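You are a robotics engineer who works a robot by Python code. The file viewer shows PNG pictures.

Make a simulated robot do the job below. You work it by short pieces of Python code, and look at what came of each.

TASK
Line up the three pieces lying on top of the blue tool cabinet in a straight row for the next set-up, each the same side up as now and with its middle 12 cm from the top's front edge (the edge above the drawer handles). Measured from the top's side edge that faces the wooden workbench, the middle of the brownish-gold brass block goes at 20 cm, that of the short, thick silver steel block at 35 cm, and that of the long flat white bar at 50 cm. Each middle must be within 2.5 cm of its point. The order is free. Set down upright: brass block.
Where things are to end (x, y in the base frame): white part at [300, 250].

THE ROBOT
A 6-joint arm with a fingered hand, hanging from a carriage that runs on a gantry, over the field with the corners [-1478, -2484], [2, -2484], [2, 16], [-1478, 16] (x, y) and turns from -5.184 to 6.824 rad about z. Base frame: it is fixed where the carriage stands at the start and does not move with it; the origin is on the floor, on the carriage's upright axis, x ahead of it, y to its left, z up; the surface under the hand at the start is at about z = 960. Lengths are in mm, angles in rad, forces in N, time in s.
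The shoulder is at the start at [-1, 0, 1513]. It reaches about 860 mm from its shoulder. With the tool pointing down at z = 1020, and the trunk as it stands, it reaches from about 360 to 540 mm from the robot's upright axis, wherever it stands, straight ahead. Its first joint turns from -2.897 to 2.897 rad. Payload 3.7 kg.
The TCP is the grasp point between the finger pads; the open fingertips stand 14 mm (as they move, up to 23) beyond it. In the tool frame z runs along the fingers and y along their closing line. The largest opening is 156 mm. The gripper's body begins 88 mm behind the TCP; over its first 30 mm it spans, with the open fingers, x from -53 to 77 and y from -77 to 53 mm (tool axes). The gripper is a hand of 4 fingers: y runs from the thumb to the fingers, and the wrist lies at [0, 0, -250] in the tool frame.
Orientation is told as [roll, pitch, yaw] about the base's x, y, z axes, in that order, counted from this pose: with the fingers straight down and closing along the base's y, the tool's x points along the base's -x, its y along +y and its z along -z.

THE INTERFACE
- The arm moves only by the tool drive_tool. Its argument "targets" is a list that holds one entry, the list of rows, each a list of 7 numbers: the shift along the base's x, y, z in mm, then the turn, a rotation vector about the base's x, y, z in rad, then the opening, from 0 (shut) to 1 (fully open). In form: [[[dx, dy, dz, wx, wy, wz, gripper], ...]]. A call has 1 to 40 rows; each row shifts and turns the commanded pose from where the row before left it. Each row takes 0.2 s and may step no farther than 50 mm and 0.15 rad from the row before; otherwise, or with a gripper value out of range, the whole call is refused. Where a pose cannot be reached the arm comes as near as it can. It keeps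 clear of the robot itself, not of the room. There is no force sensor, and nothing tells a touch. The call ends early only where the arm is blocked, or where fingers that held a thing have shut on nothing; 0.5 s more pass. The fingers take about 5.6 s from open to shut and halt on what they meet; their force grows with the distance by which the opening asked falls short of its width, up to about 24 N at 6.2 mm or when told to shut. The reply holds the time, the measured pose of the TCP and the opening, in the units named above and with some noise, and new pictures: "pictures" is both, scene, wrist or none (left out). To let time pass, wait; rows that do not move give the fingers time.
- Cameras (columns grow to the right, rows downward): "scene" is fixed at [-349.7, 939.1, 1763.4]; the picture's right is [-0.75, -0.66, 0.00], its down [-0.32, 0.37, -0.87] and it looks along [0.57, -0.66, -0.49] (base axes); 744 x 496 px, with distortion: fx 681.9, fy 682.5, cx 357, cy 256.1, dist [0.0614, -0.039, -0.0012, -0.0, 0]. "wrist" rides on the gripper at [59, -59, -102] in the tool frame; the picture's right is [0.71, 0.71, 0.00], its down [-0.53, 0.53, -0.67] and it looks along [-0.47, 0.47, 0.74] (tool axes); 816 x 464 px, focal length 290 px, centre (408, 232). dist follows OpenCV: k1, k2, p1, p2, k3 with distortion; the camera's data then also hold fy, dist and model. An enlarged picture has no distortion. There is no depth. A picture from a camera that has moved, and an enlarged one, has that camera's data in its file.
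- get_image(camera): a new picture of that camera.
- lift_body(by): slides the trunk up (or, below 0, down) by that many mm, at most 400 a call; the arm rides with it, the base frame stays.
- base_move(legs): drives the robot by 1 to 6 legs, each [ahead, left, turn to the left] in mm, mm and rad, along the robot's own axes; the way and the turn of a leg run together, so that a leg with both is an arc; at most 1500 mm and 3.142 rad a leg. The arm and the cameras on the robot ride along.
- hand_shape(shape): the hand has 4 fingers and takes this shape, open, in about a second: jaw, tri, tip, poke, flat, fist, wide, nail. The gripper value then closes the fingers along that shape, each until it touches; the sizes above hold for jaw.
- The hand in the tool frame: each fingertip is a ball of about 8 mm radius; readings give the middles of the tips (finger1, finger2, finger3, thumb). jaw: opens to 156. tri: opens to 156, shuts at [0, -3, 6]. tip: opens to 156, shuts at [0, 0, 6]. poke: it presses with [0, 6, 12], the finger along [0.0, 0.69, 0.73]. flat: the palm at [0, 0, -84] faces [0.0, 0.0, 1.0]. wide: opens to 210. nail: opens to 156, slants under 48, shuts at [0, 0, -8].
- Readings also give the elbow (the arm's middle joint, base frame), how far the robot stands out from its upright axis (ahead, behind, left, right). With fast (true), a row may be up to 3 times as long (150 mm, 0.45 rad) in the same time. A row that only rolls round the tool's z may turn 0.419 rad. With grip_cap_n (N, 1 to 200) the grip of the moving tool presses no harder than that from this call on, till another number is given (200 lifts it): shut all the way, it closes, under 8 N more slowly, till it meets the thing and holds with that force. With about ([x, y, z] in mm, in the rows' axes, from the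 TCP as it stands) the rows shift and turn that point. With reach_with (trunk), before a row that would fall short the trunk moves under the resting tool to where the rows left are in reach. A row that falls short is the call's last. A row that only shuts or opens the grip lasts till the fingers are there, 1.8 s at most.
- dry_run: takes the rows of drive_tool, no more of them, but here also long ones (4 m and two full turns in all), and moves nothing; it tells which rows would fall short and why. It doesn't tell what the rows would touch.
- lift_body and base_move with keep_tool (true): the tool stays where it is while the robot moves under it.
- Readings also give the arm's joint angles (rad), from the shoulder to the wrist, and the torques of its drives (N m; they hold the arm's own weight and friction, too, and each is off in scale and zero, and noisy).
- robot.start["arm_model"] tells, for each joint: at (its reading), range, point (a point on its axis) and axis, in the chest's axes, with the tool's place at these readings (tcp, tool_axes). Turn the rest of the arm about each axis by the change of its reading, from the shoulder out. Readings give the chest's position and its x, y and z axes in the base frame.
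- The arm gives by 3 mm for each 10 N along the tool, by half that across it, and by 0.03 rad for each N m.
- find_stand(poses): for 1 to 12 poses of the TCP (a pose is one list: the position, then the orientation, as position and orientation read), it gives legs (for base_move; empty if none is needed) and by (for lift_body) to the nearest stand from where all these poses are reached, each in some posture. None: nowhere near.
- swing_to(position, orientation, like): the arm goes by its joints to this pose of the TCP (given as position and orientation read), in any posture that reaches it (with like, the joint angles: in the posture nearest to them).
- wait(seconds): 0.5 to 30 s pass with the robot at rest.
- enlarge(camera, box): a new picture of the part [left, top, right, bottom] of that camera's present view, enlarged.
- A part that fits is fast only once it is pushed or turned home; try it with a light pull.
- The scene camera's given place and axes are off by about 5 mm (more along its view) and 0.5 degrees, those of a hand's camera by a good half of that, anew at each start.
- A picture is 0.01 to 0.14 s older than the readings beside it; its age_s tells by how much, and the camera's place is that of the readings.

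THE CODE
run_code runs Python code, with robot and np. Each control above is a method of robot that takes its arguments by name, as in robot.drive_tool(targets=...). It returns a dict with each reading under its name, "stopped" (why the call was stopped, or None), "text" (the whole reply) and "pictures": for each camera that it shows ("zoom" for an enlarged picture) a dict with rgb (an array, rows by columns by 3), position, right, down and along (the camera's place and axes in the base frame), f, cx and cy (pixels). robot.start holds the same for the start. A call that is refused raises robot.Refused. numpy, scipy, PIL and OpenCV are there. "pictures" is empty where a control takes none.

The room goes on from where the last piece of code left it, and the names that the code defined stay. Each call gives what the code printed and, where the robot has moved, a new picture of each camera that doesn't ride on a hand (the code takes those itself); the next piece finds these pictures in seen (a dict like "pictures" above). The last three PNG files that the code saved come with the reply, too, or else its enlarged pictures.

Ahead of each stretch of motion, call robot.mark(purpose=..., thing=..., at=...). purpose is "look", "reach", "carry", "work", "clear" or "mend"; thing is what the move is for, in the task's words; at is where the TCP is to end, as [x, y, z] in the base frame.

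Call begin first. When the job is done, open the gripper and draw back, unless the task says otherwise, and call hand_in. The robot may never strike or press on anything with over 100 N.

Request:
begin()

```text
The code runs in /workdir/runs/start0.
time_s: 0.0
position: [416.6, -142.6, 989.0]
orientation: [-0.002, -0.001, 0.0]
gripper_width: 155.8
shape: jaw
fingertips: [[86.2, 0.4, 6.0], [0.6, 86.0, 5.8], [-85.7, -0.2, 5.9], [-0.1, -85.9, 6.1]]
joint angles: [0.328, 0.429, 0.0, 1.347, -0.003, -1.775, -1.897]
joint torques: [-0.96, 15.03, 0.37, 6.02, -0.09, 0.1, -0.1]
elbow: [162.9, -56.3, 1218.9]
trunk travel left (down, up): [-580.0, 99.0]
robot x, y, heading: [-3.0, -1.2, 0.001]
stands out: [512.0, 94.0, 94.0, 237.0]
chest position: [-1.9, 0.8, 1512.9]
chest axes: [[1.0, 0.0, 0.0], [0.0, 1.0, 0.0], [0.0, 0.0, 1.0]]
at 0 s; pictures: scene
```

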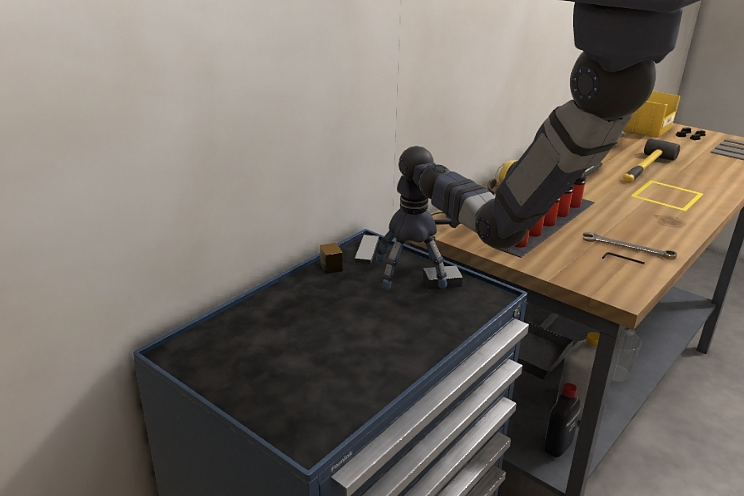

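```python
from PIL import Image
import cv2, json
print({k:v for k,v in robot.start.items() if k not in('pictures','text')})
s=robot.get_image(camera='scene'); w=robot.get_image(camera='wrist')
S=s['pictures']['scene']; W=w['pictures']['wrist']
print({k:v for k,v in S.items() if k!='rgb'}); print({k:v for k,v in W.items() if k!='rgb'})
Image.fromarray(W['rgb']).save('w0.png')
z=robot.enlarge(camera='scene',box=[305,205,485,325])
Z0=z['pictures']['zoom']
print({k:v for k,v in Z0.items() if k!='rgb'},Z0['rgb'].shape)
Image.fromarray(Z0['rgb']).save('z0.png')
```

```text
{'stopped': None, 'time_s': 0.0, 'position': [416.6, -142.6, 989.0], 'orientation': [-0.002, -0.001, 0.0], 'gripper_width': 155.8, 'shape': 'jaw', 'fingertips': [[86.2, 0.4, 6.0], [0.6, 86.0, 5.8], [-85.7, -0.2, 5.9], [-0.1, -85.9, 6.1]], 'joint angles': [0.328, 0.429, 0.0, 1.347, -0.003, -1.775, -1.897], 'joint torques': [-0.96, 15.03, 0.37, 6.02, -0.09, 0.1, -0.1], 'elbow': [162.9, -56.3, 1218.9], 'trunk travel left (down, up)': [-580.0, 99.0], 'robot x, y, heading': [-3.0, -1.2, 0.001], 'stands out': [512.0, 94.0, 94.0, 237.0], 'chest position': [-1.9, 0.8, 1512.9], 'chest axes': [[1.0, 0.0, 0.0], [0.0, 1.0, 0.0], [0.0, 0.0, 1.0]], 'arm_model': {'at': [0.32847, 0.42918, 0.0, 1.34687, -0.00279, -1.7757, -1.89665], 'range': [[-2.86234, 2.86234], [-1.15192, 2.16421], [0.0, 0.0], [0.03491, 2.56563], [-1.46608, 1.46608], [-2.00713, 2.00713], [-3.00197, 3.00197]], 'point': [[0.0, 0.0, 98.4], [0.0, 0.0, 0.0], [40.1, -13.7, -92.6], [163.9, -55.8, -294.0], [349.0, -118.9, -289.1], [416.9, -141.8, -274.2], [416.9, -141.9, -344.2]], 'axis': [[0.0, 0.0, -1.0], [-0.3225, -0.9466, 0.0], [0.0, 0.0, 0.0], [-0.3225, -0.9466, 0.0], [0.193, -0.0658, -0.979], [-0.32, -0.9474, 0.0006], [0.0003, -0.0007, -1.0]], 'slides': [False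, False, False, False, False, False, False], 'tcp': [416.9, -142.0, -524.6], 'tool_axes': [[-1.0, -0.0001, -0.0003], [-0.0001, 1.0, -0.0007], [0.0003, -0.0007, -1.0]]}}
{'position': array([-349.7,  939.1, 1763.4]), 'right': array([-0.7537, -0.6572,  0.    ]), 'down': array([-0.3213,  0.3685, -0.8723]), 'along': array([ 0.5733, -0.6575, -0.4889]), 'f': 681.9, 'cx': 357.0, 'cy': 256.1, 'fy': 682.5, 'dist': array([ 0.0614, -0.039 , -0.0012, -0.    ,  0.    ]), 'model': 'radial', 'age_s': 0.034}
{'position': array([ 355.1, -200.5, 1090.4]), 'right': array([-0.7069,  0.7073, -0.0014]), 'down': array([0.5259, 0.5267, 0.6678]), 'along': array([ 0.4731,  0.4714, -0.7443]), 'f': 290.1, 'cx': 408.0, 'cy': 232.0, 'age_s': 0.021}
{'position': array([-349.7,  939.1, 1763.4]), 'right': array([-0.7537, -0.6572,  0.    ]), 'down': array([-0.3213,  0.3685, -0.8723]), 'along': array([ 0.5733, -0.6575, -0.4889]), 'f': 2823.4, 'cx': 215.0, 'cy': 213.2, 'age_s': 0.034} (500, 744, 3)
at 0 s; pictures: w0.png, z0.png
```

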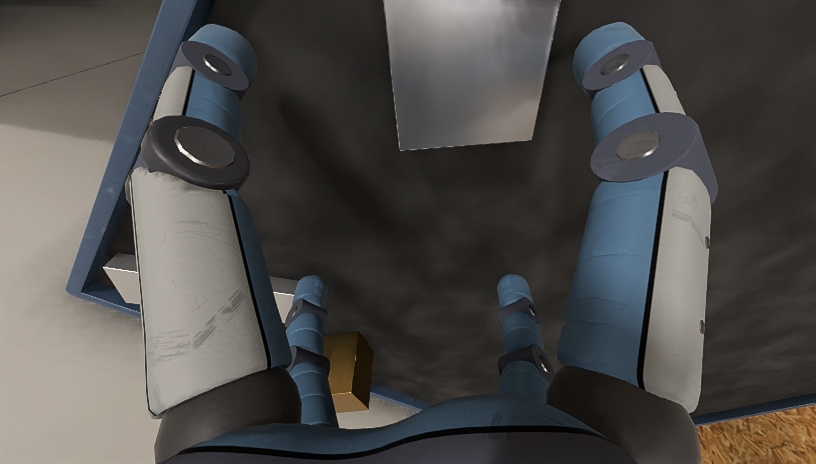

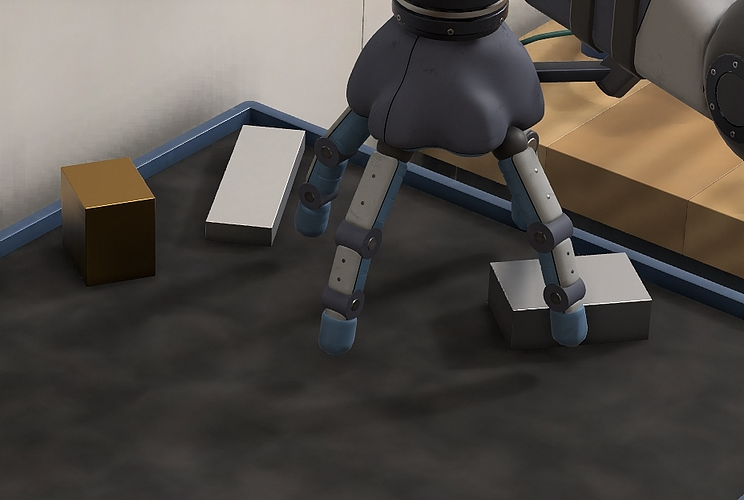

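```python
def zoom(cam,box,name):
    z=robot.enlarge(camera=cam,box=box)['pictures']['zoom']
    Image.fromarray(z['rgb']).save(name); return z
def ray(P,u,v):
    fy=P.get('fy',P['f'])
    if 'dist' in P:
        K=np.array([[P['f'],0,P['cx']],[0,fy,P['cy']],[0,0,1]])
        x,y=cv2.undistortPoints(np.array([[[u,v]]],float),K,np.array(P['dist'],float))[0,0]
    else: x=(u-P['cx'])/P['f']; y=(v-P['cy'])/fy
    d=np.array(P['along'])+x*np.array(P['right'])+y*np.array(P['down'])
    return np.array(P['position'],float),d/np.linalg.norm(d)
def onz(P,u,v,z):
    o,d=ray(P,u,v); return o+d*(z-o[2])/d[2]
def tri(*obs):
    A=np.zeros((3,3));b=np.zeros(3);rs=[]
    for P,u,v in obs:
        o,d=ray(P,u,v);M=np.eye(3)-np.outer(d,d);A+=M;b+=M@o;rs.append((o,M))
    p=np.linalg.solve(A,b); return p,[round(float(np.linalg.norm(M@(p-o))),1) for o,M in rs]
def proj(P,p):
    q=np.array(p,float)-P['position']; x=q@P['right']/(q@P['along']); y=q@P['down']/(q@P['along'])
    if 'dist' in P:
        k1,k2,p1,p2,k3=P['dist'];r=x*x+y*y;g=1+k1*r+k2*r*r+k3*r**3
        x,y=x*g+2*p1*x*y+p2*(r+2*x*x),y*g+p1*(r+2*y*y)+2*p2*x*y
    return np.array([P['cx']+P['f']*x,P['cy']+P.get('fy',P['f'])*y])
np.set_printoptions(precision=1,suppress=True)
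Zb=zoom('scene',[305,218,401,282],'zb.png')
Zs=zoom('scene',[400,245,496,309],'zs.png')
Zw=zoom('wrist',[40,200,400,440],'zw.png')
for z in (Zb,Zs,Zw): print(z['f'],z['cx'],z['cy'],z['rgb'].shape)
```

```text
5286.5 402.7 297.2 (500, 744, 3)
5304.8 -334.7 87.5 (500, 744, 3)
560.9 771.5 61.9 (464, 816, 3)
at 0 s; pictures: zb.png, zs.png, zw.png
```

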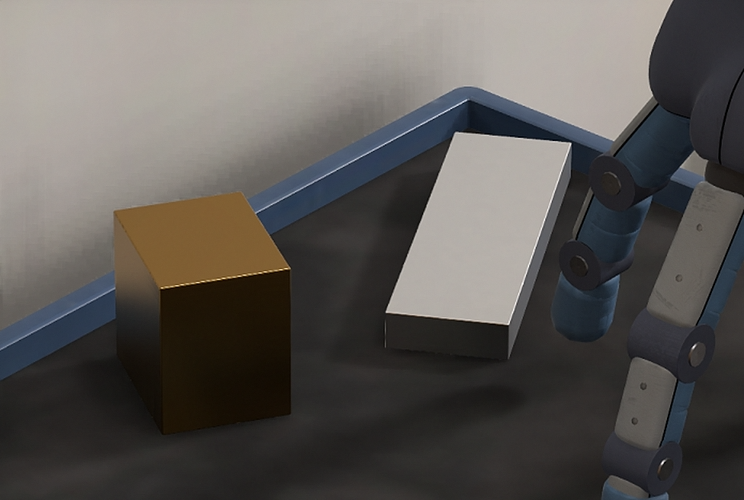

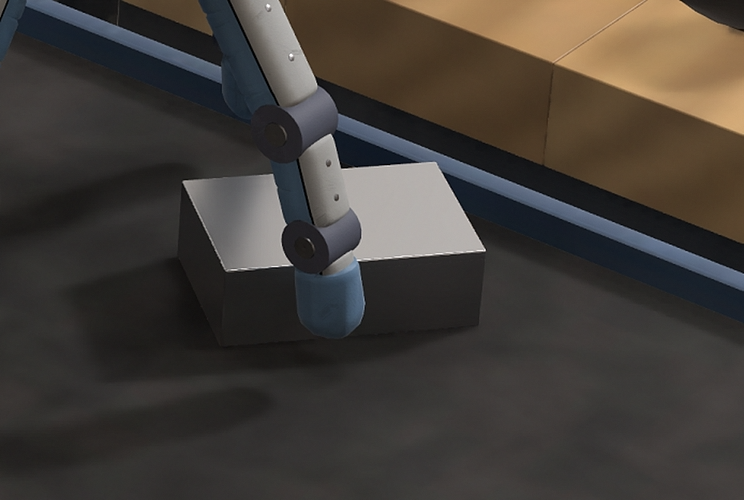

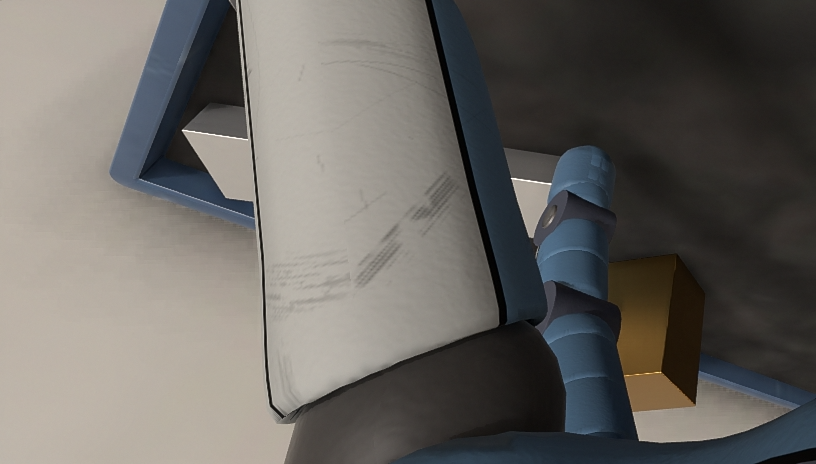

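```python
print('steel',tri((Zs,182,181),(W,400,150.5)),tri((Zs,225,270.5),(W,532,140)))
print('brass',tri((Zb,290,268),(Zw,662,372)),tri((Zb,290,414),(Zw,677,254)),tri((Zb,161,289),(Zw,696,405)),tri((Zb,163,433),(Zw,705,293)))
print('white',tri((Zb,571,143),(Zw,182,130)))
print('rim inner corner',tri((Zb,468,99),(Zw,138,179)))
Zc1=zoom('scene',[485,270,557,318],'c1.png')
Zc2=zoom('scene',[275,445,347,493],'c2.png')
Zc3=zoom('scene',[110,330,182,378],'c3.png')
```

```text
steel (array([ 402.7, -162.4,  984.8]), [8.4, 8.4]) (array([ 363.1, -129.9,  986.8]), [8.5, 8.5])
brass (array([ 563. ,  -59.3, 1009.5]), [5.2, 5.2]) (array([563. , -60.2, 958.9]), [6.0, 6.0]) (array([ 582.5,  -24.9, 1009.9]), [5.1, 5.1]) (array([582.8, -26. , 959.6]), [6.2, 6.2])
white (array([ 607.1, -242.2,  964.6]), [4.2, 4.2])
rim inner corner (array([ 657.3, -249. ,  962. ]), [3.4, 3.4])
at 0 s; pictures: c1.png, c2.png, c3.png
```

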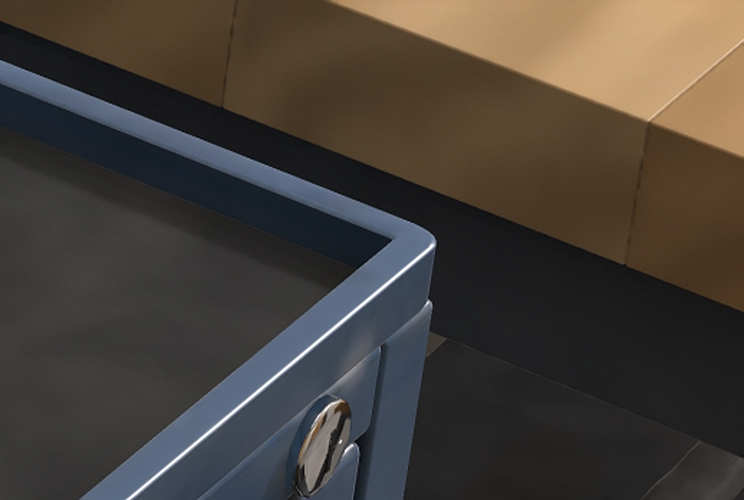

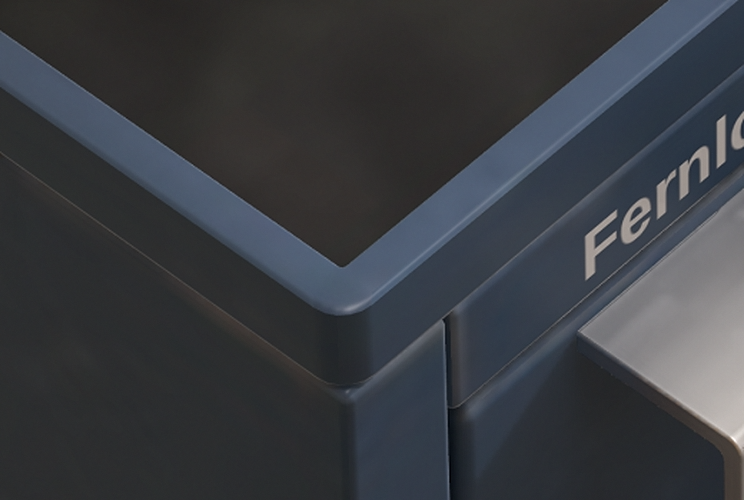

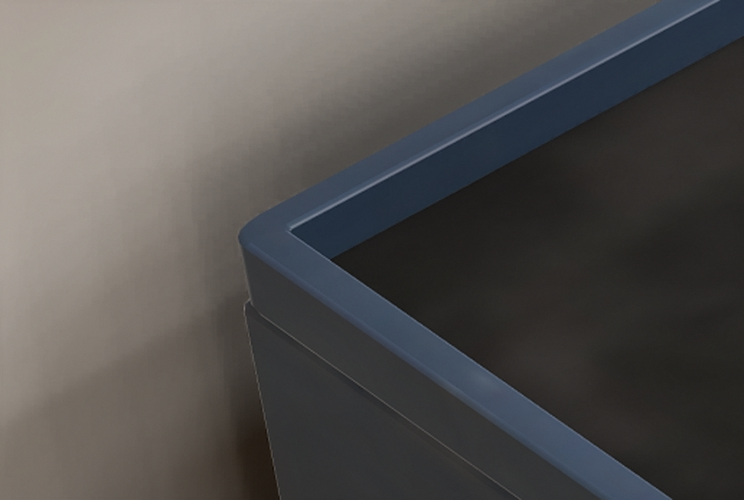

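```python
from scipy.spatial.transform import Rotation as Rot
R0=np.diag([-1.,1,-1])
def Rtool(o): return Rot.from_euler('xyz',o).as_matrix()@R0
def tips(r): return np.array(r['position'])+np.array(r['fingertips'])@Rtool(r['orientation']).T
T=tips(robot.start);print(T)
def overlay(P,pts,name,rad=None,sc=1):
    im=cv2.resize(P['rgb'],None,fx=sc,fy=sc,interpolation=cv2.INTER_CUBIC).copy()
    for p in pts:
        u=(proj(P,p)+.5)*sc-.5
        if not np.all(np.abs(u)<1e5): continue
        cv2.circle(im,(int(round(u[0])),int(round(u[1]))),2,(255,0,0),-1)
        if rad: cv2.circle(im,(int(round(u[0])),int(round(u[1]))),int(sc*rad*P['f']/((np.array(p)-P['position'])@P['along'])),(255,255,0),1)
    Image.fromarray(im).save(name)
overlay(Z0,T,'o1.png',8,2); overlay(W,T,'o2.png',8,2)
for zz in (960,970,975):
  print(zz,[onz(*a,zz) for a in ((Zb,468,99),(Zc1,393,238),(Zc2,342,267),(Zc3,289,231))])
```

```text
[[ 330.4 -142.2  982.9]
 [ 416.   -56.6  983. ]
 [ 502.3 -142.8  983.2]
 [ 416.7 -228.5  983.1]]
960 [array([ 664.7, -257.4,  960. ]), array([ 210. , -256.1,  960. ]), array([205.7, 416.7, 960. ]), array([661.1, 418.1, 960. ])]
970 [array([ 652.1, -242.5,  970. ]), array([ 203. , -241.2,  970. ]), array([198.8, 423.2, 970. ]), array([648.5, 424.6, 970. ])]
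975 [array([ 645.8, -235.1,  975. ]), array([ 199.5, -233.8,  975. ]), array([195.3, 426.4, 975. ]), array([642.2, 427.8, 975. ])]
at 0 s; pictures: o1.png, o2.png
```

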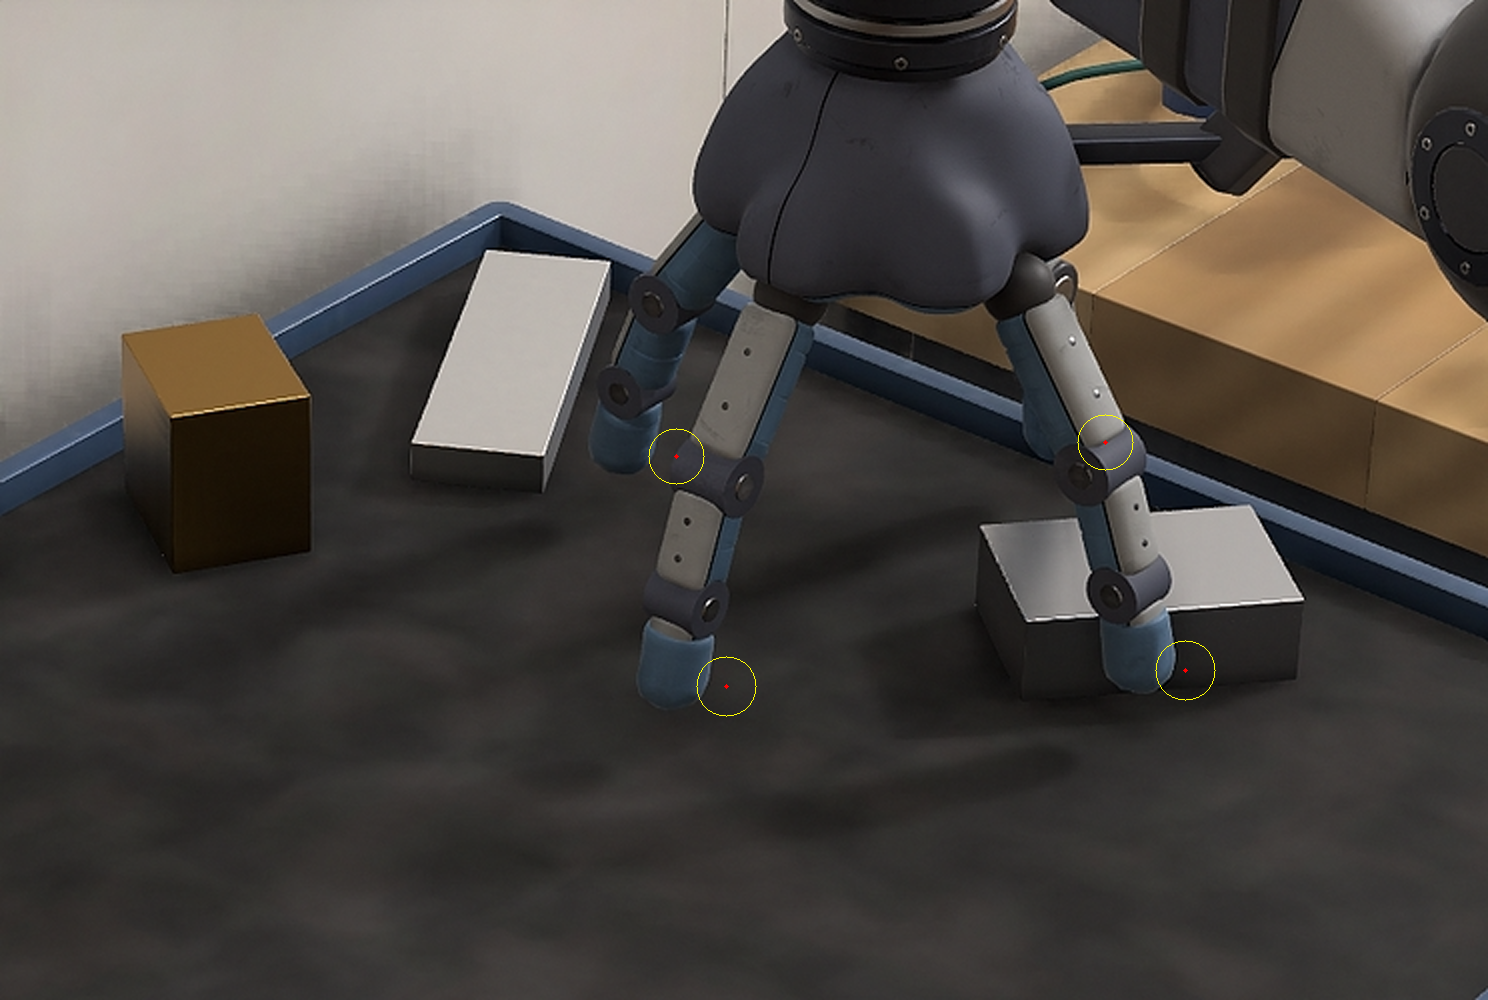

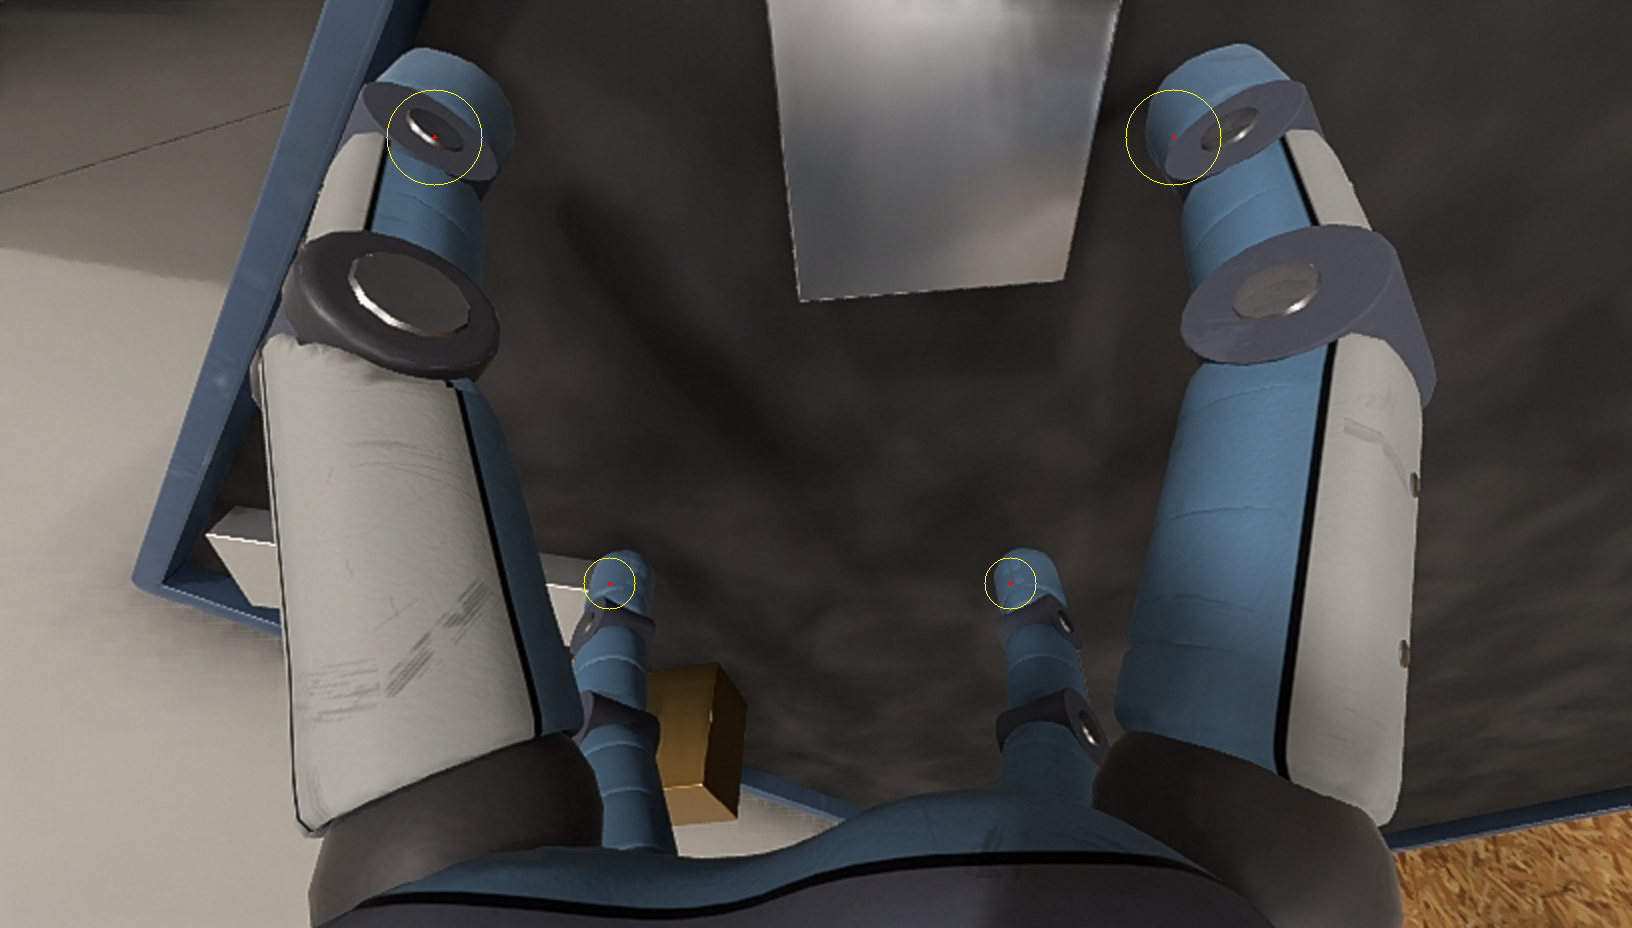

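```python
from scipy.optimize import least_squares
def corr(P,c,Rt=None):
    Q=dict(P)
    B=np.eye(3) if Rt is None else Rt
    R=Rot.from_rotvec(B@c[3:6]).as_matrix()
    Q['position']=np.array(P['position'])+B@c[:3]
    for k in('right','down','along'): Q[k]=R@np.array(P[k])
    return Q
def camB(P): return np.stack([P['right'],P['down'],P['along']],1)
names=['sc','wr','z0','steel','brass','white','rim']
x0=dict(sc=np.zeros(6),wr=np.zeros(6),z0=np.array([958.]),
 steel=np.array([350,-180,0.8,80,52,28.]),brass=np.array([595,-60,-0.5,60,40,50.]),white=np.array([585,-200,-1.0,120,40,14.]),
 rim=np.array([420,85,0,450,670,14.]))
def unpack(x):
    d={};i=0
    for n in names: k=len(x0[n]); d[n]=x[i:i+k]; i+=k
    return d
def corner(d,n,a,b,t):
    cx,cy,th,L,Wd,H=d[n]; c,s=np.cos(th),np.sin(th)
    return np.array([cx+a*L/2*c-b*Wd/2*s,cy+a*L/2*s+b*Wd/2*c,d['z0'][0]+t*H])
obs=[ # cam, pic, point, u, v, sigma px
('sc',Zb,('brass',1,1,1),114,211,2),('sc',Zb,('brass',1,-1,1),242,192,2),('sc',Zb,('brass',-1,-1,1),290,268,2),('sc',Zb,('brass',-1,1,1),161,289,2),
('sc',Zb,('brass',-1,-1,0),290,414,2),('sc',Zb,('brass',-1,1,0),163,433,2),
('sc',Zb,('white',1,1,1),455,132,2),('sc',Zb,('white',1,-1,1),571,143,2),('sc',Zb,('white',-1,-1,1),509,324,2),('sc',Zb,('white',-1,1,1),386,313,2),
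('sc',Zb,('white',-1,1,0),385,347,2),('sc',Zb,('white',-1,-1,0),508,359,2),
('sc',Zs,('steel',1,-1,1),182,181,2),('sc',Zs,('steel',-1,-1,1),437,162,2),('sc',Zs,('steel',-1,1,1),485,251,2),('sc',Zs,('steel',1,1,1),225,270.5,2),
('sc',Zs,('steel',1,-1,0),178,255,3),('sc',Zs,('steel',1,1,0),221,347,3),('sc',Zs,('steel',-1,1,0),479,325,2),
('sc',Zb,('rim',1,-1,1),468,99,3),('sc',Zc1,('rim',-1,-1,1),393,238,3),('sc',Zc2,('rim',-1,1,1),342,267,3),('sc',Zc3,('rim',1,1,1),289,231,3),
('wr',W,('steel',1,-1,1),400,150.5,1),('wr',W,('steel',1,1,1),532,140,1),
('wr',Zw,('brass',-1,-1,1),662,372,2),('wr',Zw,('brass',-1,-1,0),677,254,2),('wr',Zw,('brass',-1,1,1),696,405,2),('wr',Zw,('brass',-1,1,0),705,293,2),
('wr',Zw,('white',1,-1,1),182,130,2),('wr',Zw,('white',1,-1,0),211,102,2),('wr',Zw,('white',1,1,1),226,198,2),('wr',Zw,('rim',1,-1,1),138,179,2),
('sc',Z0,T[2],310,220,3),('sc',Z0,T[1],337,336,3),('sc',Z0,T[0],569,328,3),
('wr',W,T[2],312,290.5,2),('wr',W,T[1],513.5,290,2),('wr',W,T[3],229,66,5),('wr',W,T[0],602,65,5),
]
extra=[]
def res(x,show=False):
    d=unpack(x);r=[]
    for cam,P,pt,u,v,sg in obs:
        Q=corr(P,d[cam],camB(P)); p=corner(d,*pt) if isinstance(pt,tuple) else pt
        e=(proj(Q,p)-[u,v])/sg; r+=list(e)
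        if show and np.abs(e).max()>1.2: print(cam,pt,e*sg)
    r+=list(d['sc']/[4,4,7,.007,.007,.007])+list(d['wr']/[3,3,4,.005,.005,.005]); r.append((d['z0'][0]-960)/6)
    for f in extra: r+=list(f(d))
    return np.array(r)
def fit():
    global D
    sol=least_squares(res,np.concatenate([x0[n] for n in names]),x_scale='jac')
    D=unpack(sol.x); sd=unpack(np.sqrt(np.diag(np.linalg.inv(sol.jac.T@sol.jac))))
    res(sol.x,True)
    with np.printoptions(precision=3):
        for n in names: print(n,D[n],'+-',sd[n])
    print(sol.cost)
fit()
print([corner(D,'rim',a,b,1) for a in(-1,1) for b in(-1,1)])
```

```text
sc [ 1.195 -0.575  0.706 -0.003  0.008 -0.003] +- [3.447 2.09  6.174 0.001 0.002 0.003]
wr [-4.64   0.731  1.082 -0.     0.     0.003] +- [0.905 0.823 0.89  0.004 0.004 0.003]
z0 [959.883] +- [0.869]
steel [ 354.367 -181.046    0.866   76.015   50.43    24.856] +- [0.72  0.78  0.007 0.587 0.584 0.548]
brass [585.611 -64.665  -0.542  49.678  39.423  49.368] +- [1.186 1.011 0.01  1.123 0.504 0.518]
white [ 572.798 -178.821   -1.045  119.988   37.876   12.182] +- [1.207 0.908 0.005 0.99  0.491 0.438]
rim [412.091  85.378   0.002 445.053 665.669   8.734] +- [1.504 1.445 0.003 2.298 2.923 1.002]
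5.184256274534504
[array([ 190.4, -248. ,  968.6]), array([188.8, 417.7, 968.6]), array([ 635.4, -246.9,  968.6]), array([633.8, 418.7, 968.6])]
at 0 s; pictures: none, as the robot has not moved
```

```python
def cs(P): return corr(P,D['sc'],camB(P))
def cw(P): return corr(P,D['wr'],camB(P))
print('front outer',onz(cs(Zc1),280,372,968),onz(cs(Zc2),560,145,968))
print('side outer',onz(cs(Zc1),200,140,968),onz(cs(Zs),600,215,968),onz(cw(W),112,146,968))
print('back outer',onz(cs(Zc3),450,107,968))
Zl=zoom('scene',[340,80,460,160],'zl.png')
# wall seam: vertical line seen by both cameras
o1,d1=ray(cs(Z0),362.5,10); 
for uv in ((0,96),(143,52)):
    o2,d2=ray(cw(W),*uv); t=np.linalg.solve(np.stack([d1[:2],-d2[:2]],1),(o2-o1)[:2]); print('seam',o2+d2*t[1])
poses=dict(sg=[354,-181,979,0,0,0.866],sp=[300,95,980,0,0,0],sph=[300,95,1020,0,0,0],bg=[586,-65,990,0,0,-0.542],bh=[586,-65,1040,0,0,-0.542],bp=[300,-55,990,0,0,0],bph=[300,-55,1040,0,0,0],wg=[573,-179,975,0,0,-0.26],wh=[573,-179,1010,0,0,-0.26],wp=[300,245,975,0,0,0.785])
for ks in (list(poses),['sg','sp','sph'],['bg','bh'],['bg','bh','wg','wh'],['wg','wh','wp'],['bg','bh','bp','bph'],['bp','bph']):
    r=robot.find_stand(poses=[poses[k] for k in ks]); print(ks,r['text'])
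```

```text
front outer [ 183.1 -188.4  968. ] [181.4 378.6 968. ]
side outer [ 240.9 -256.4  968. ] [ 310.8 -257.4  968. ] [ 493.4 -255.6  968. ]
back outer [644.4 377.  968. ]
seam [ 665.8 -397.1  823.5]
seam [ 666.4 -397.9  639.1]
['sg', 'sp', 'sph', 'bg', 'bh', 'bp', 'bph', 'wg', 'wh', 'wp'] legs: None
by: None
['sg', 'sp', 'sph'] legs: [[0.0, -150.0, 0.0]]
by: 0.0
['bg', 'bh'] legs: None
by: None
['bg', 'bh', 'wg', 'wh'] legs: None
by: None
['wg', 'wh', 'wp'] legs: None
by: None
['bg', 'bh', 'bp', 'bph'] legs: None
by: None
['bp', 'bph'] legs: [[-75.0, -225.0, 0.0]]
by: 0.0
at 0 s; pictures: scene, zl.png
```

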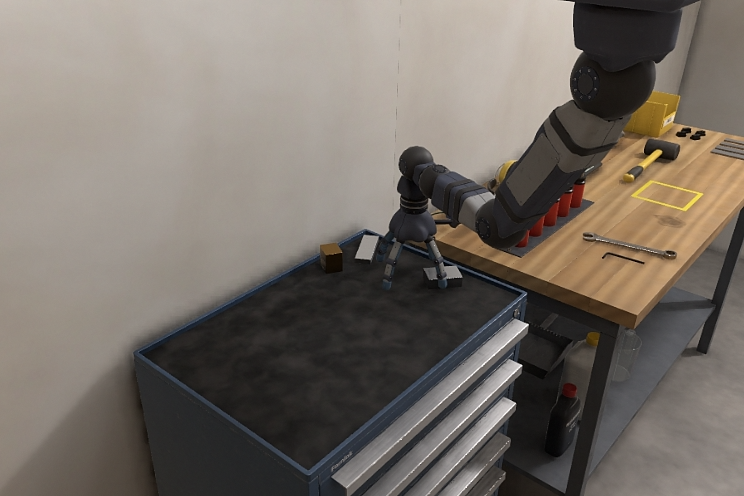

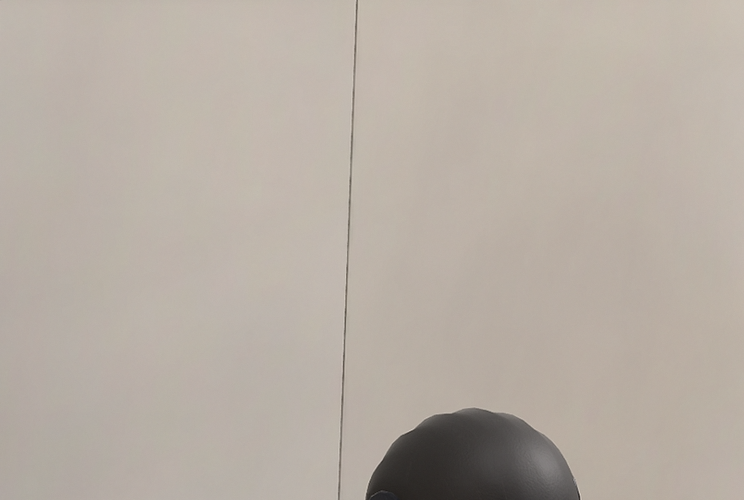

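```python
AM=robot.start['arm_model']
def fk(q,full=False):
    R=np.eye(3);t=np.zeros(3);pts=[]
    for i in range(7):
        a=np.array(AM['axis'][i]);p=np.array(AM['point'][i]);pts.append(R@p+t)
        if np.linalg.norm(a)<.5: continue
        Ri=Rot.from_rotvec(a/np.linalg.norm(a)*(q[i]-AM['at'][i])).as_matrix()
        t=R@(p-Ri@p)+t;R=R@Ri
    out=(R@np.array(AM['tcp'])+t,R@np.array(AM['tool_axes']).T)
    return out+(pts,) if full else out
idx=[0,1,3,4,5,6];rg=np.array(AM['range'])[idx]
def ik(p,Rt,chest,q0=None):
    q0=np.array(AM['at'] if q0 is None else q0)[idx]
    def full(x): q=np.zeros(7);q[idx]=x;return q
    def f(x):
        pp,RR=fk(full(x));return np.r_[pp+chest-p,300*Rot.from_matrix(RR@Rt.T).as_rotvec()]
    s=least_squares(f,np.clip(q0,rg[:,0]+1e-4,rg[:,1]-1e-4),bounds=(rg[:,0],rg[:,1]))
    return full(s.x),np.linalg.norm(s.fun)
np.set_printoptions(precision=2,suppress=True,linewidth=150)
for k,ch in (('sg',[0,0,1513]),('sg',[0,0,1600]),('sp',[0,0,1513]),('sp',[0,0,1580]),('sph',[0,0,1580]),('bp',[0,0,1580]),('bph',[0,0,1600]),('bg',[0,0,1350]),('bg',[0,0,1300]),('bg',[0,-100,1330]),('bh',[0,-100,1330]),('wg',[0,-100,1330]),('wg',[0,-180,1350]),('wp',[0,-100,1400]),('wp',[0,-180,1350])):
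    P_=poses[k];print(k,ch,*ik(np.array(P_[:3]),Rtool(P_[3:]),np.array(ch)))
p0=np.array(robot.start['position'])
for k in ('sg','sp','bg','wg'):
    P_=poses[k];print(k,robot.dry_run(targets=[[list(np.array(P_[:3])-p0)+[0,0,P_[5],1]]])['text'])
```

```text
sg [0, 0, 1513] [ 0.47  0.29  0.    1.53 -0.   -1.82 -2.91] 1.906541654057001e-13
sg [0, 0, 1600] [ 0.47  0.31  0.    1.18 -0.   -1.49 -2.91] 2.34667902765667e-11
sp [0, 0, 1513] [-0.31  0.05  0.    1.86 -0.   -1.91 -1.26] 2.43160526132934e-11
sp [0, 0, 1580] [-0.31  0.04  0.    1.62  0.   -1.66 -1.26] 2.661586849981461e-12
sph [0, 0, 1580] [-0.31  0.04  0.    1.77 -0.   -1.81 -1.26] 1.8408115716852613e-13
bp [0, 0, 1580] [ 0.18  0.01  0.    1.69  0.   -1.7  -1.75] 4.821796814550201e-13
bph [0, 0, 1600] [ 0.18  0.01  0.    1.8  -0.   -1.81 -1.75] 1.375682213238439e-13
bg [0, 0, 1350] [ 0.11  1.13  0.    0.59  0.   -1.72 -1.14] 1.0677064733123402e-11
bg [0, 0, 1300] [ 0.11  1.16  0.    0.7  -0.   -1.87 -1.14] 3.5642384646134387e-13
bg [0, -100, 1330] [-0.06  1.12  0.    0.69 -0.   -1.8  -0.97] 3.774539451915275e-13
bh [0, -100, 1330] [-0.06  1.17  0.    0.76 -0.   -1.93 -0.97] 1.3402862668039038e-13
wg [0, -100, 1330] [ 0.14  1.05  0.    0.77 -0.   -1.82 -1.45] 4.3396883056526066e-13
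wg [0, -180, 1350] [-0.    1.01  0.    0.79 -0.   -1.8  -1.31] 1.3435129481390398e-13
wp [0, -100, 1400] [-0.85  0.55  0.    1.47 -0.   -2.01 -1.5 ] 15.249739871443488
wp [0, -180, 1350] [-0.96  0.81  0.    1.2  -0.   -2.01 -1.4 ] 6.373495423446515
sg every row is in reach
fingertips at the last pose, as now bent (base frame): [[297.0, -246.0, 972.0], [288.0, -125.0, 972.0], [409.0, -115.0, 972.0], [419.0, -236.0, 972.0]]
sp every row is in reach
fingertips at the last pose, as now bent (base frame): [[213.0, 96.0, 973.0], [299.0, 182.0, 973.0], [385.0, 96.0, 973.0], [299.0, 10.0, 973.0]]
bg would fall short: row 1 (row 1: the arm is stretched; short by 54.0 mm and 0.157 rad; the last pose is in reach with the trunk moved by -150.0 mm; with reach_with the robot looks for a place from which the rows are in reach)
fingertips at the last pose, as now bent (base frame): [[511.0, -20.0, 983.0], [629.0, 9.0, 983.0], [659.0, -109.0, 983.0], [541.0, -138.0, 983.0]]
wg would fall short: row 1 (row 1: the arm is stretched; short by 62.0 mm and 0.105 rad; the last pose is in reach with the trunk moved by -200.0 mm; with reach_with the robot looks for a place from which the rows are in reach)
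fingertips at the last pose, as now bent (base frame): [[489.0, -156.0, 968.0], [594.0, -95.0, 968.0], [655.0, -201.0, 968.0], [550.0, -262.0, 968.0]]
at 0 s; pictures: scene
```

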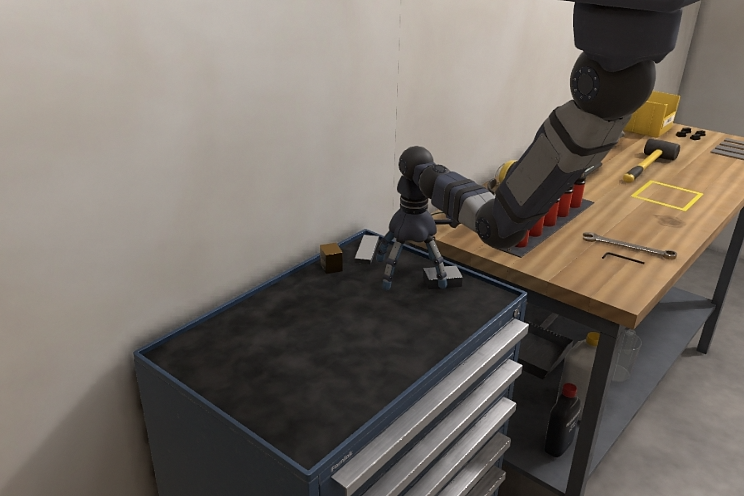

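```python
for r_ in (305,315,350,390,430,470,500,520,540,560,575,590,601):
    ok=[]
    for dz in range(260,760,10):
        q,e=ik(np.array([r_,0,-dz]),Rtool([0,0,0]),np.zeros(3))
        if e<.1 and q[5]>-1.98 and q[3]>.3: ok.append(dz)
    print(r_,ok[0],ok[-1])
from scipy.interpolate import PchipInterpolator
cmd=dict(p=np.array([416.6,-142.2,988.8]),yaw=0.,g=1.)
def rows_for(way):
    # way: list of (row index, x,y,z,yaw,grip); smooth interpolation through them
    t=[0]+[w[0] for w in way]; V=np.array([list(cmd['p'])+[cmd['yaw'],cmd['g']]]+[list(w[1:]) for w in way],float)
    X=PchipInterpolator(t,V)(np.arange(t[-1]+1)); dX=np.diff(X,axis=0)
    rows=[[float(d[0]),float(d[1]),float(d[2]),0.,0.,float(d[3]),float(np.clip(x[4],0,1))] for d,x in zip(dX,X[1:])]
    print('rows',len(rows),'max step',np.linalg.norm(dX[:,:3],axis=1).max().round(1),'max turn',np.abs(dX[:,3]).max().round(3))
    return rows,X
def show(r):
    print({k:r.get(k) for k in('stopped','time_s','position','orientation','gripper_width','fingertips','joint angles','joint torques','chest position')})
def go(way,**kw):
    global last
    rows,X=rows_for(way)
    last=robot.drive_tool(targets=[rows],**kw)
    cmd.update(p=X[-1,:3].copy(),yaw=X[-1,3],g=X[-1,4]); print(last['text']); return last
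way=[(2,414,-143,1008,-0.04,.93),(4,392,-157,1018,-0.3,.84),(9,354.4,-181,1010,-0.705,.64)]
rows,X=rows_for(way);print(X)
print(robot.dry_run(targets=[rows])['text'])
```

```text
305 520 750
315 520 750
350 510 740
390 500 710
430 480 680
470 450 630
500 420 590
520 400 560
540 370 530
560 340 480
575 310 450
590 260 400
601 260 340
rows 9 max step 15.5 max turn 0.147
[[ 416.6  -142.2   988.8     0.      1.  ]
 [ 415.88 -142.41  999.73   -0.01    0.97]
 [ 414.   -143.   1008.     -0.04    0.93]
 [ 404.71 -148.73 1014.64   -0.15    0.89]
 [ 392.   -157.   1018.     -0.3     0.84]
 [ 383.02 -162.72 1017.94   -0.4     0.8 ]
 [ 374.57 -168.11 1017.49   -0.49    0.76]
 [ 366.85 -173.04 1016.27   -0.58    0.72]
 [ 360.06 -177.37 1013.9    -0.65    0.68]
 [ 354.4  -181.   1010.     -0.71    0.64]]
every row is in reach
fingertips at the last pose, as now bent (base frame): [[288.0, -125.0, 1004.0], [409.0, -115.0, 1004.0], [419.0, -236.0, 1004.0], [298.0, -246.0, 1004.0]]
at 0 s; pictures: scene
```

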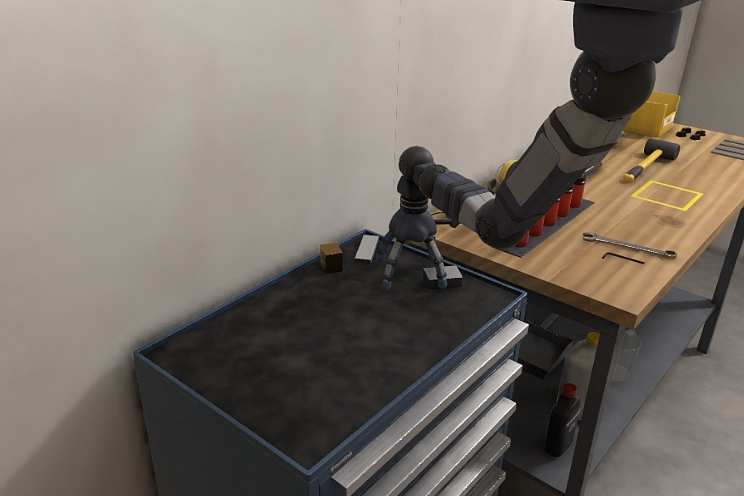

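```python
way=[(2,414,-143.5,1007,0.03,.95),(5,390,-158,1014,0.36,.85),(11,354.4,-181,1008,0.866,.63)]
rows,X=rows_for(way);dr=robot.dry_run(targets=[rows])['text'];print(dr)
if dr.startswith('every'):
    robot.mark(purpose='reach',thing='silver steel block',at=[354.4,-181,978])
    r=go(way,pictures='wrist');W1=r['pictures']['wrist']
    def corners(n,ts=(0,1)): return [corner(D,n,a,b,t) for a in(-1,1) for b in(-1,1) for t in ts]
    overlay(cw(W1),corners('steel',(1,))+corners('brass')+corners('rim',(1,)),'o1.png',None,2)
    Z1=zoom('scene',[380,215,500,295+15],'z1.png');overlay(cs(Z1),tips(r),'z1.png',8)
```

```text
rows 11 max step 11.4 max turn 0.132
every row is in reach
fingertips at the last pose, as now bent (base frame): [[298.0, -246.0, 1002.0], [288.0, -125.0, 1002.0], [409.0, -115.0, 1002.0], [419.0, -237.0, 1002.0]]
rows 11 max step 11.4 max turn 0.132
time_s: 2.7
position: [352.7, -181.4, 1007.5]
orientation: [-0.003, -0.004, 0.868]
gripper_width: 103.0
shape: jaw
fingertips: [[57.8, -0.3, 5.6], [0.5, 57.0, 6.0], [-58.3, 0.1, 5.6], [0.3, -61.0, 6.1]]
joint angles: [0.471, 0.305, 0.0, 1.616, 0.01, -1.918, -2.92]
joint torques: [-1.16, 13.48, 0.43, 5.92, -0.17, 0.14, -0.07]
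elbow: [120.1, -61.9, 1202.1]
joints allow a turn about the tool's z of: [5.934, 0.0]
trunk travel left (down, up): [-580.0, 99.0]
robot x, y, heading: [-3.0, -1.2, 0.001]
stands out: [426.0, 94.0, 94.0, 294.0]
chest position: [-1.9, 0.8, 1512.9]
chest axes: [[1.0, 0.0, 0.0], [0.0, 1.0, 0.0], [0.0, 0.0, 1.0]]
at 3 s; pictures: scene, o1.png, z1.png
```

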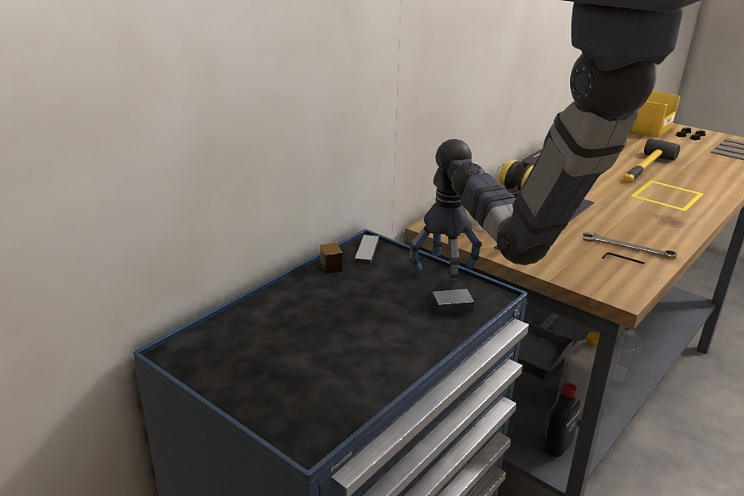

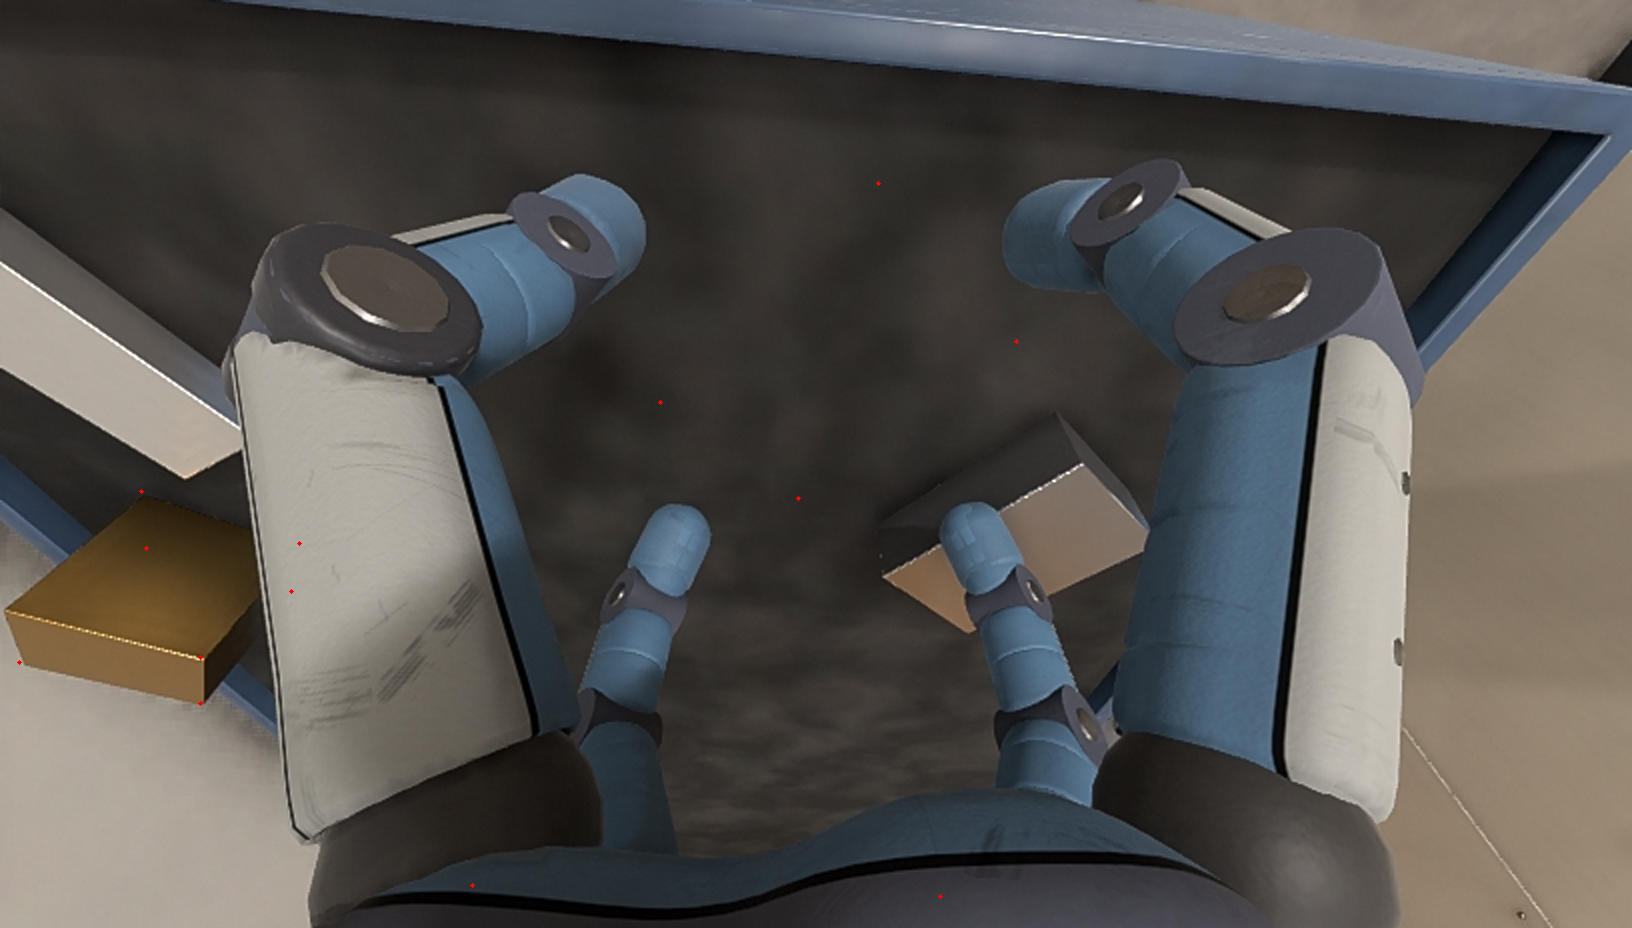

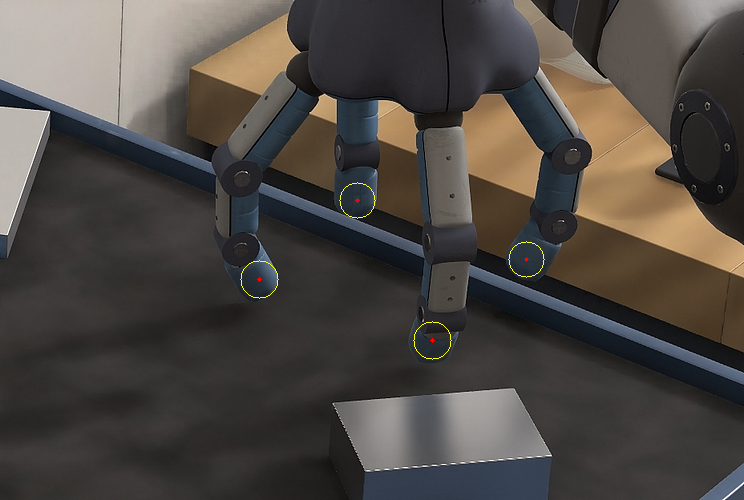

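```python
Zs2=zoom('scene',[410,268,506,332],'zs2.png')
Zb2=zoom('scene',[305,218,401,282],'zb2.png')
Zw2=zoom('wrist',[410,190,630,330],'zw2.png')
```

```text
at 3 s; pictures: zs2.png, zb2.png, zw2.png
```

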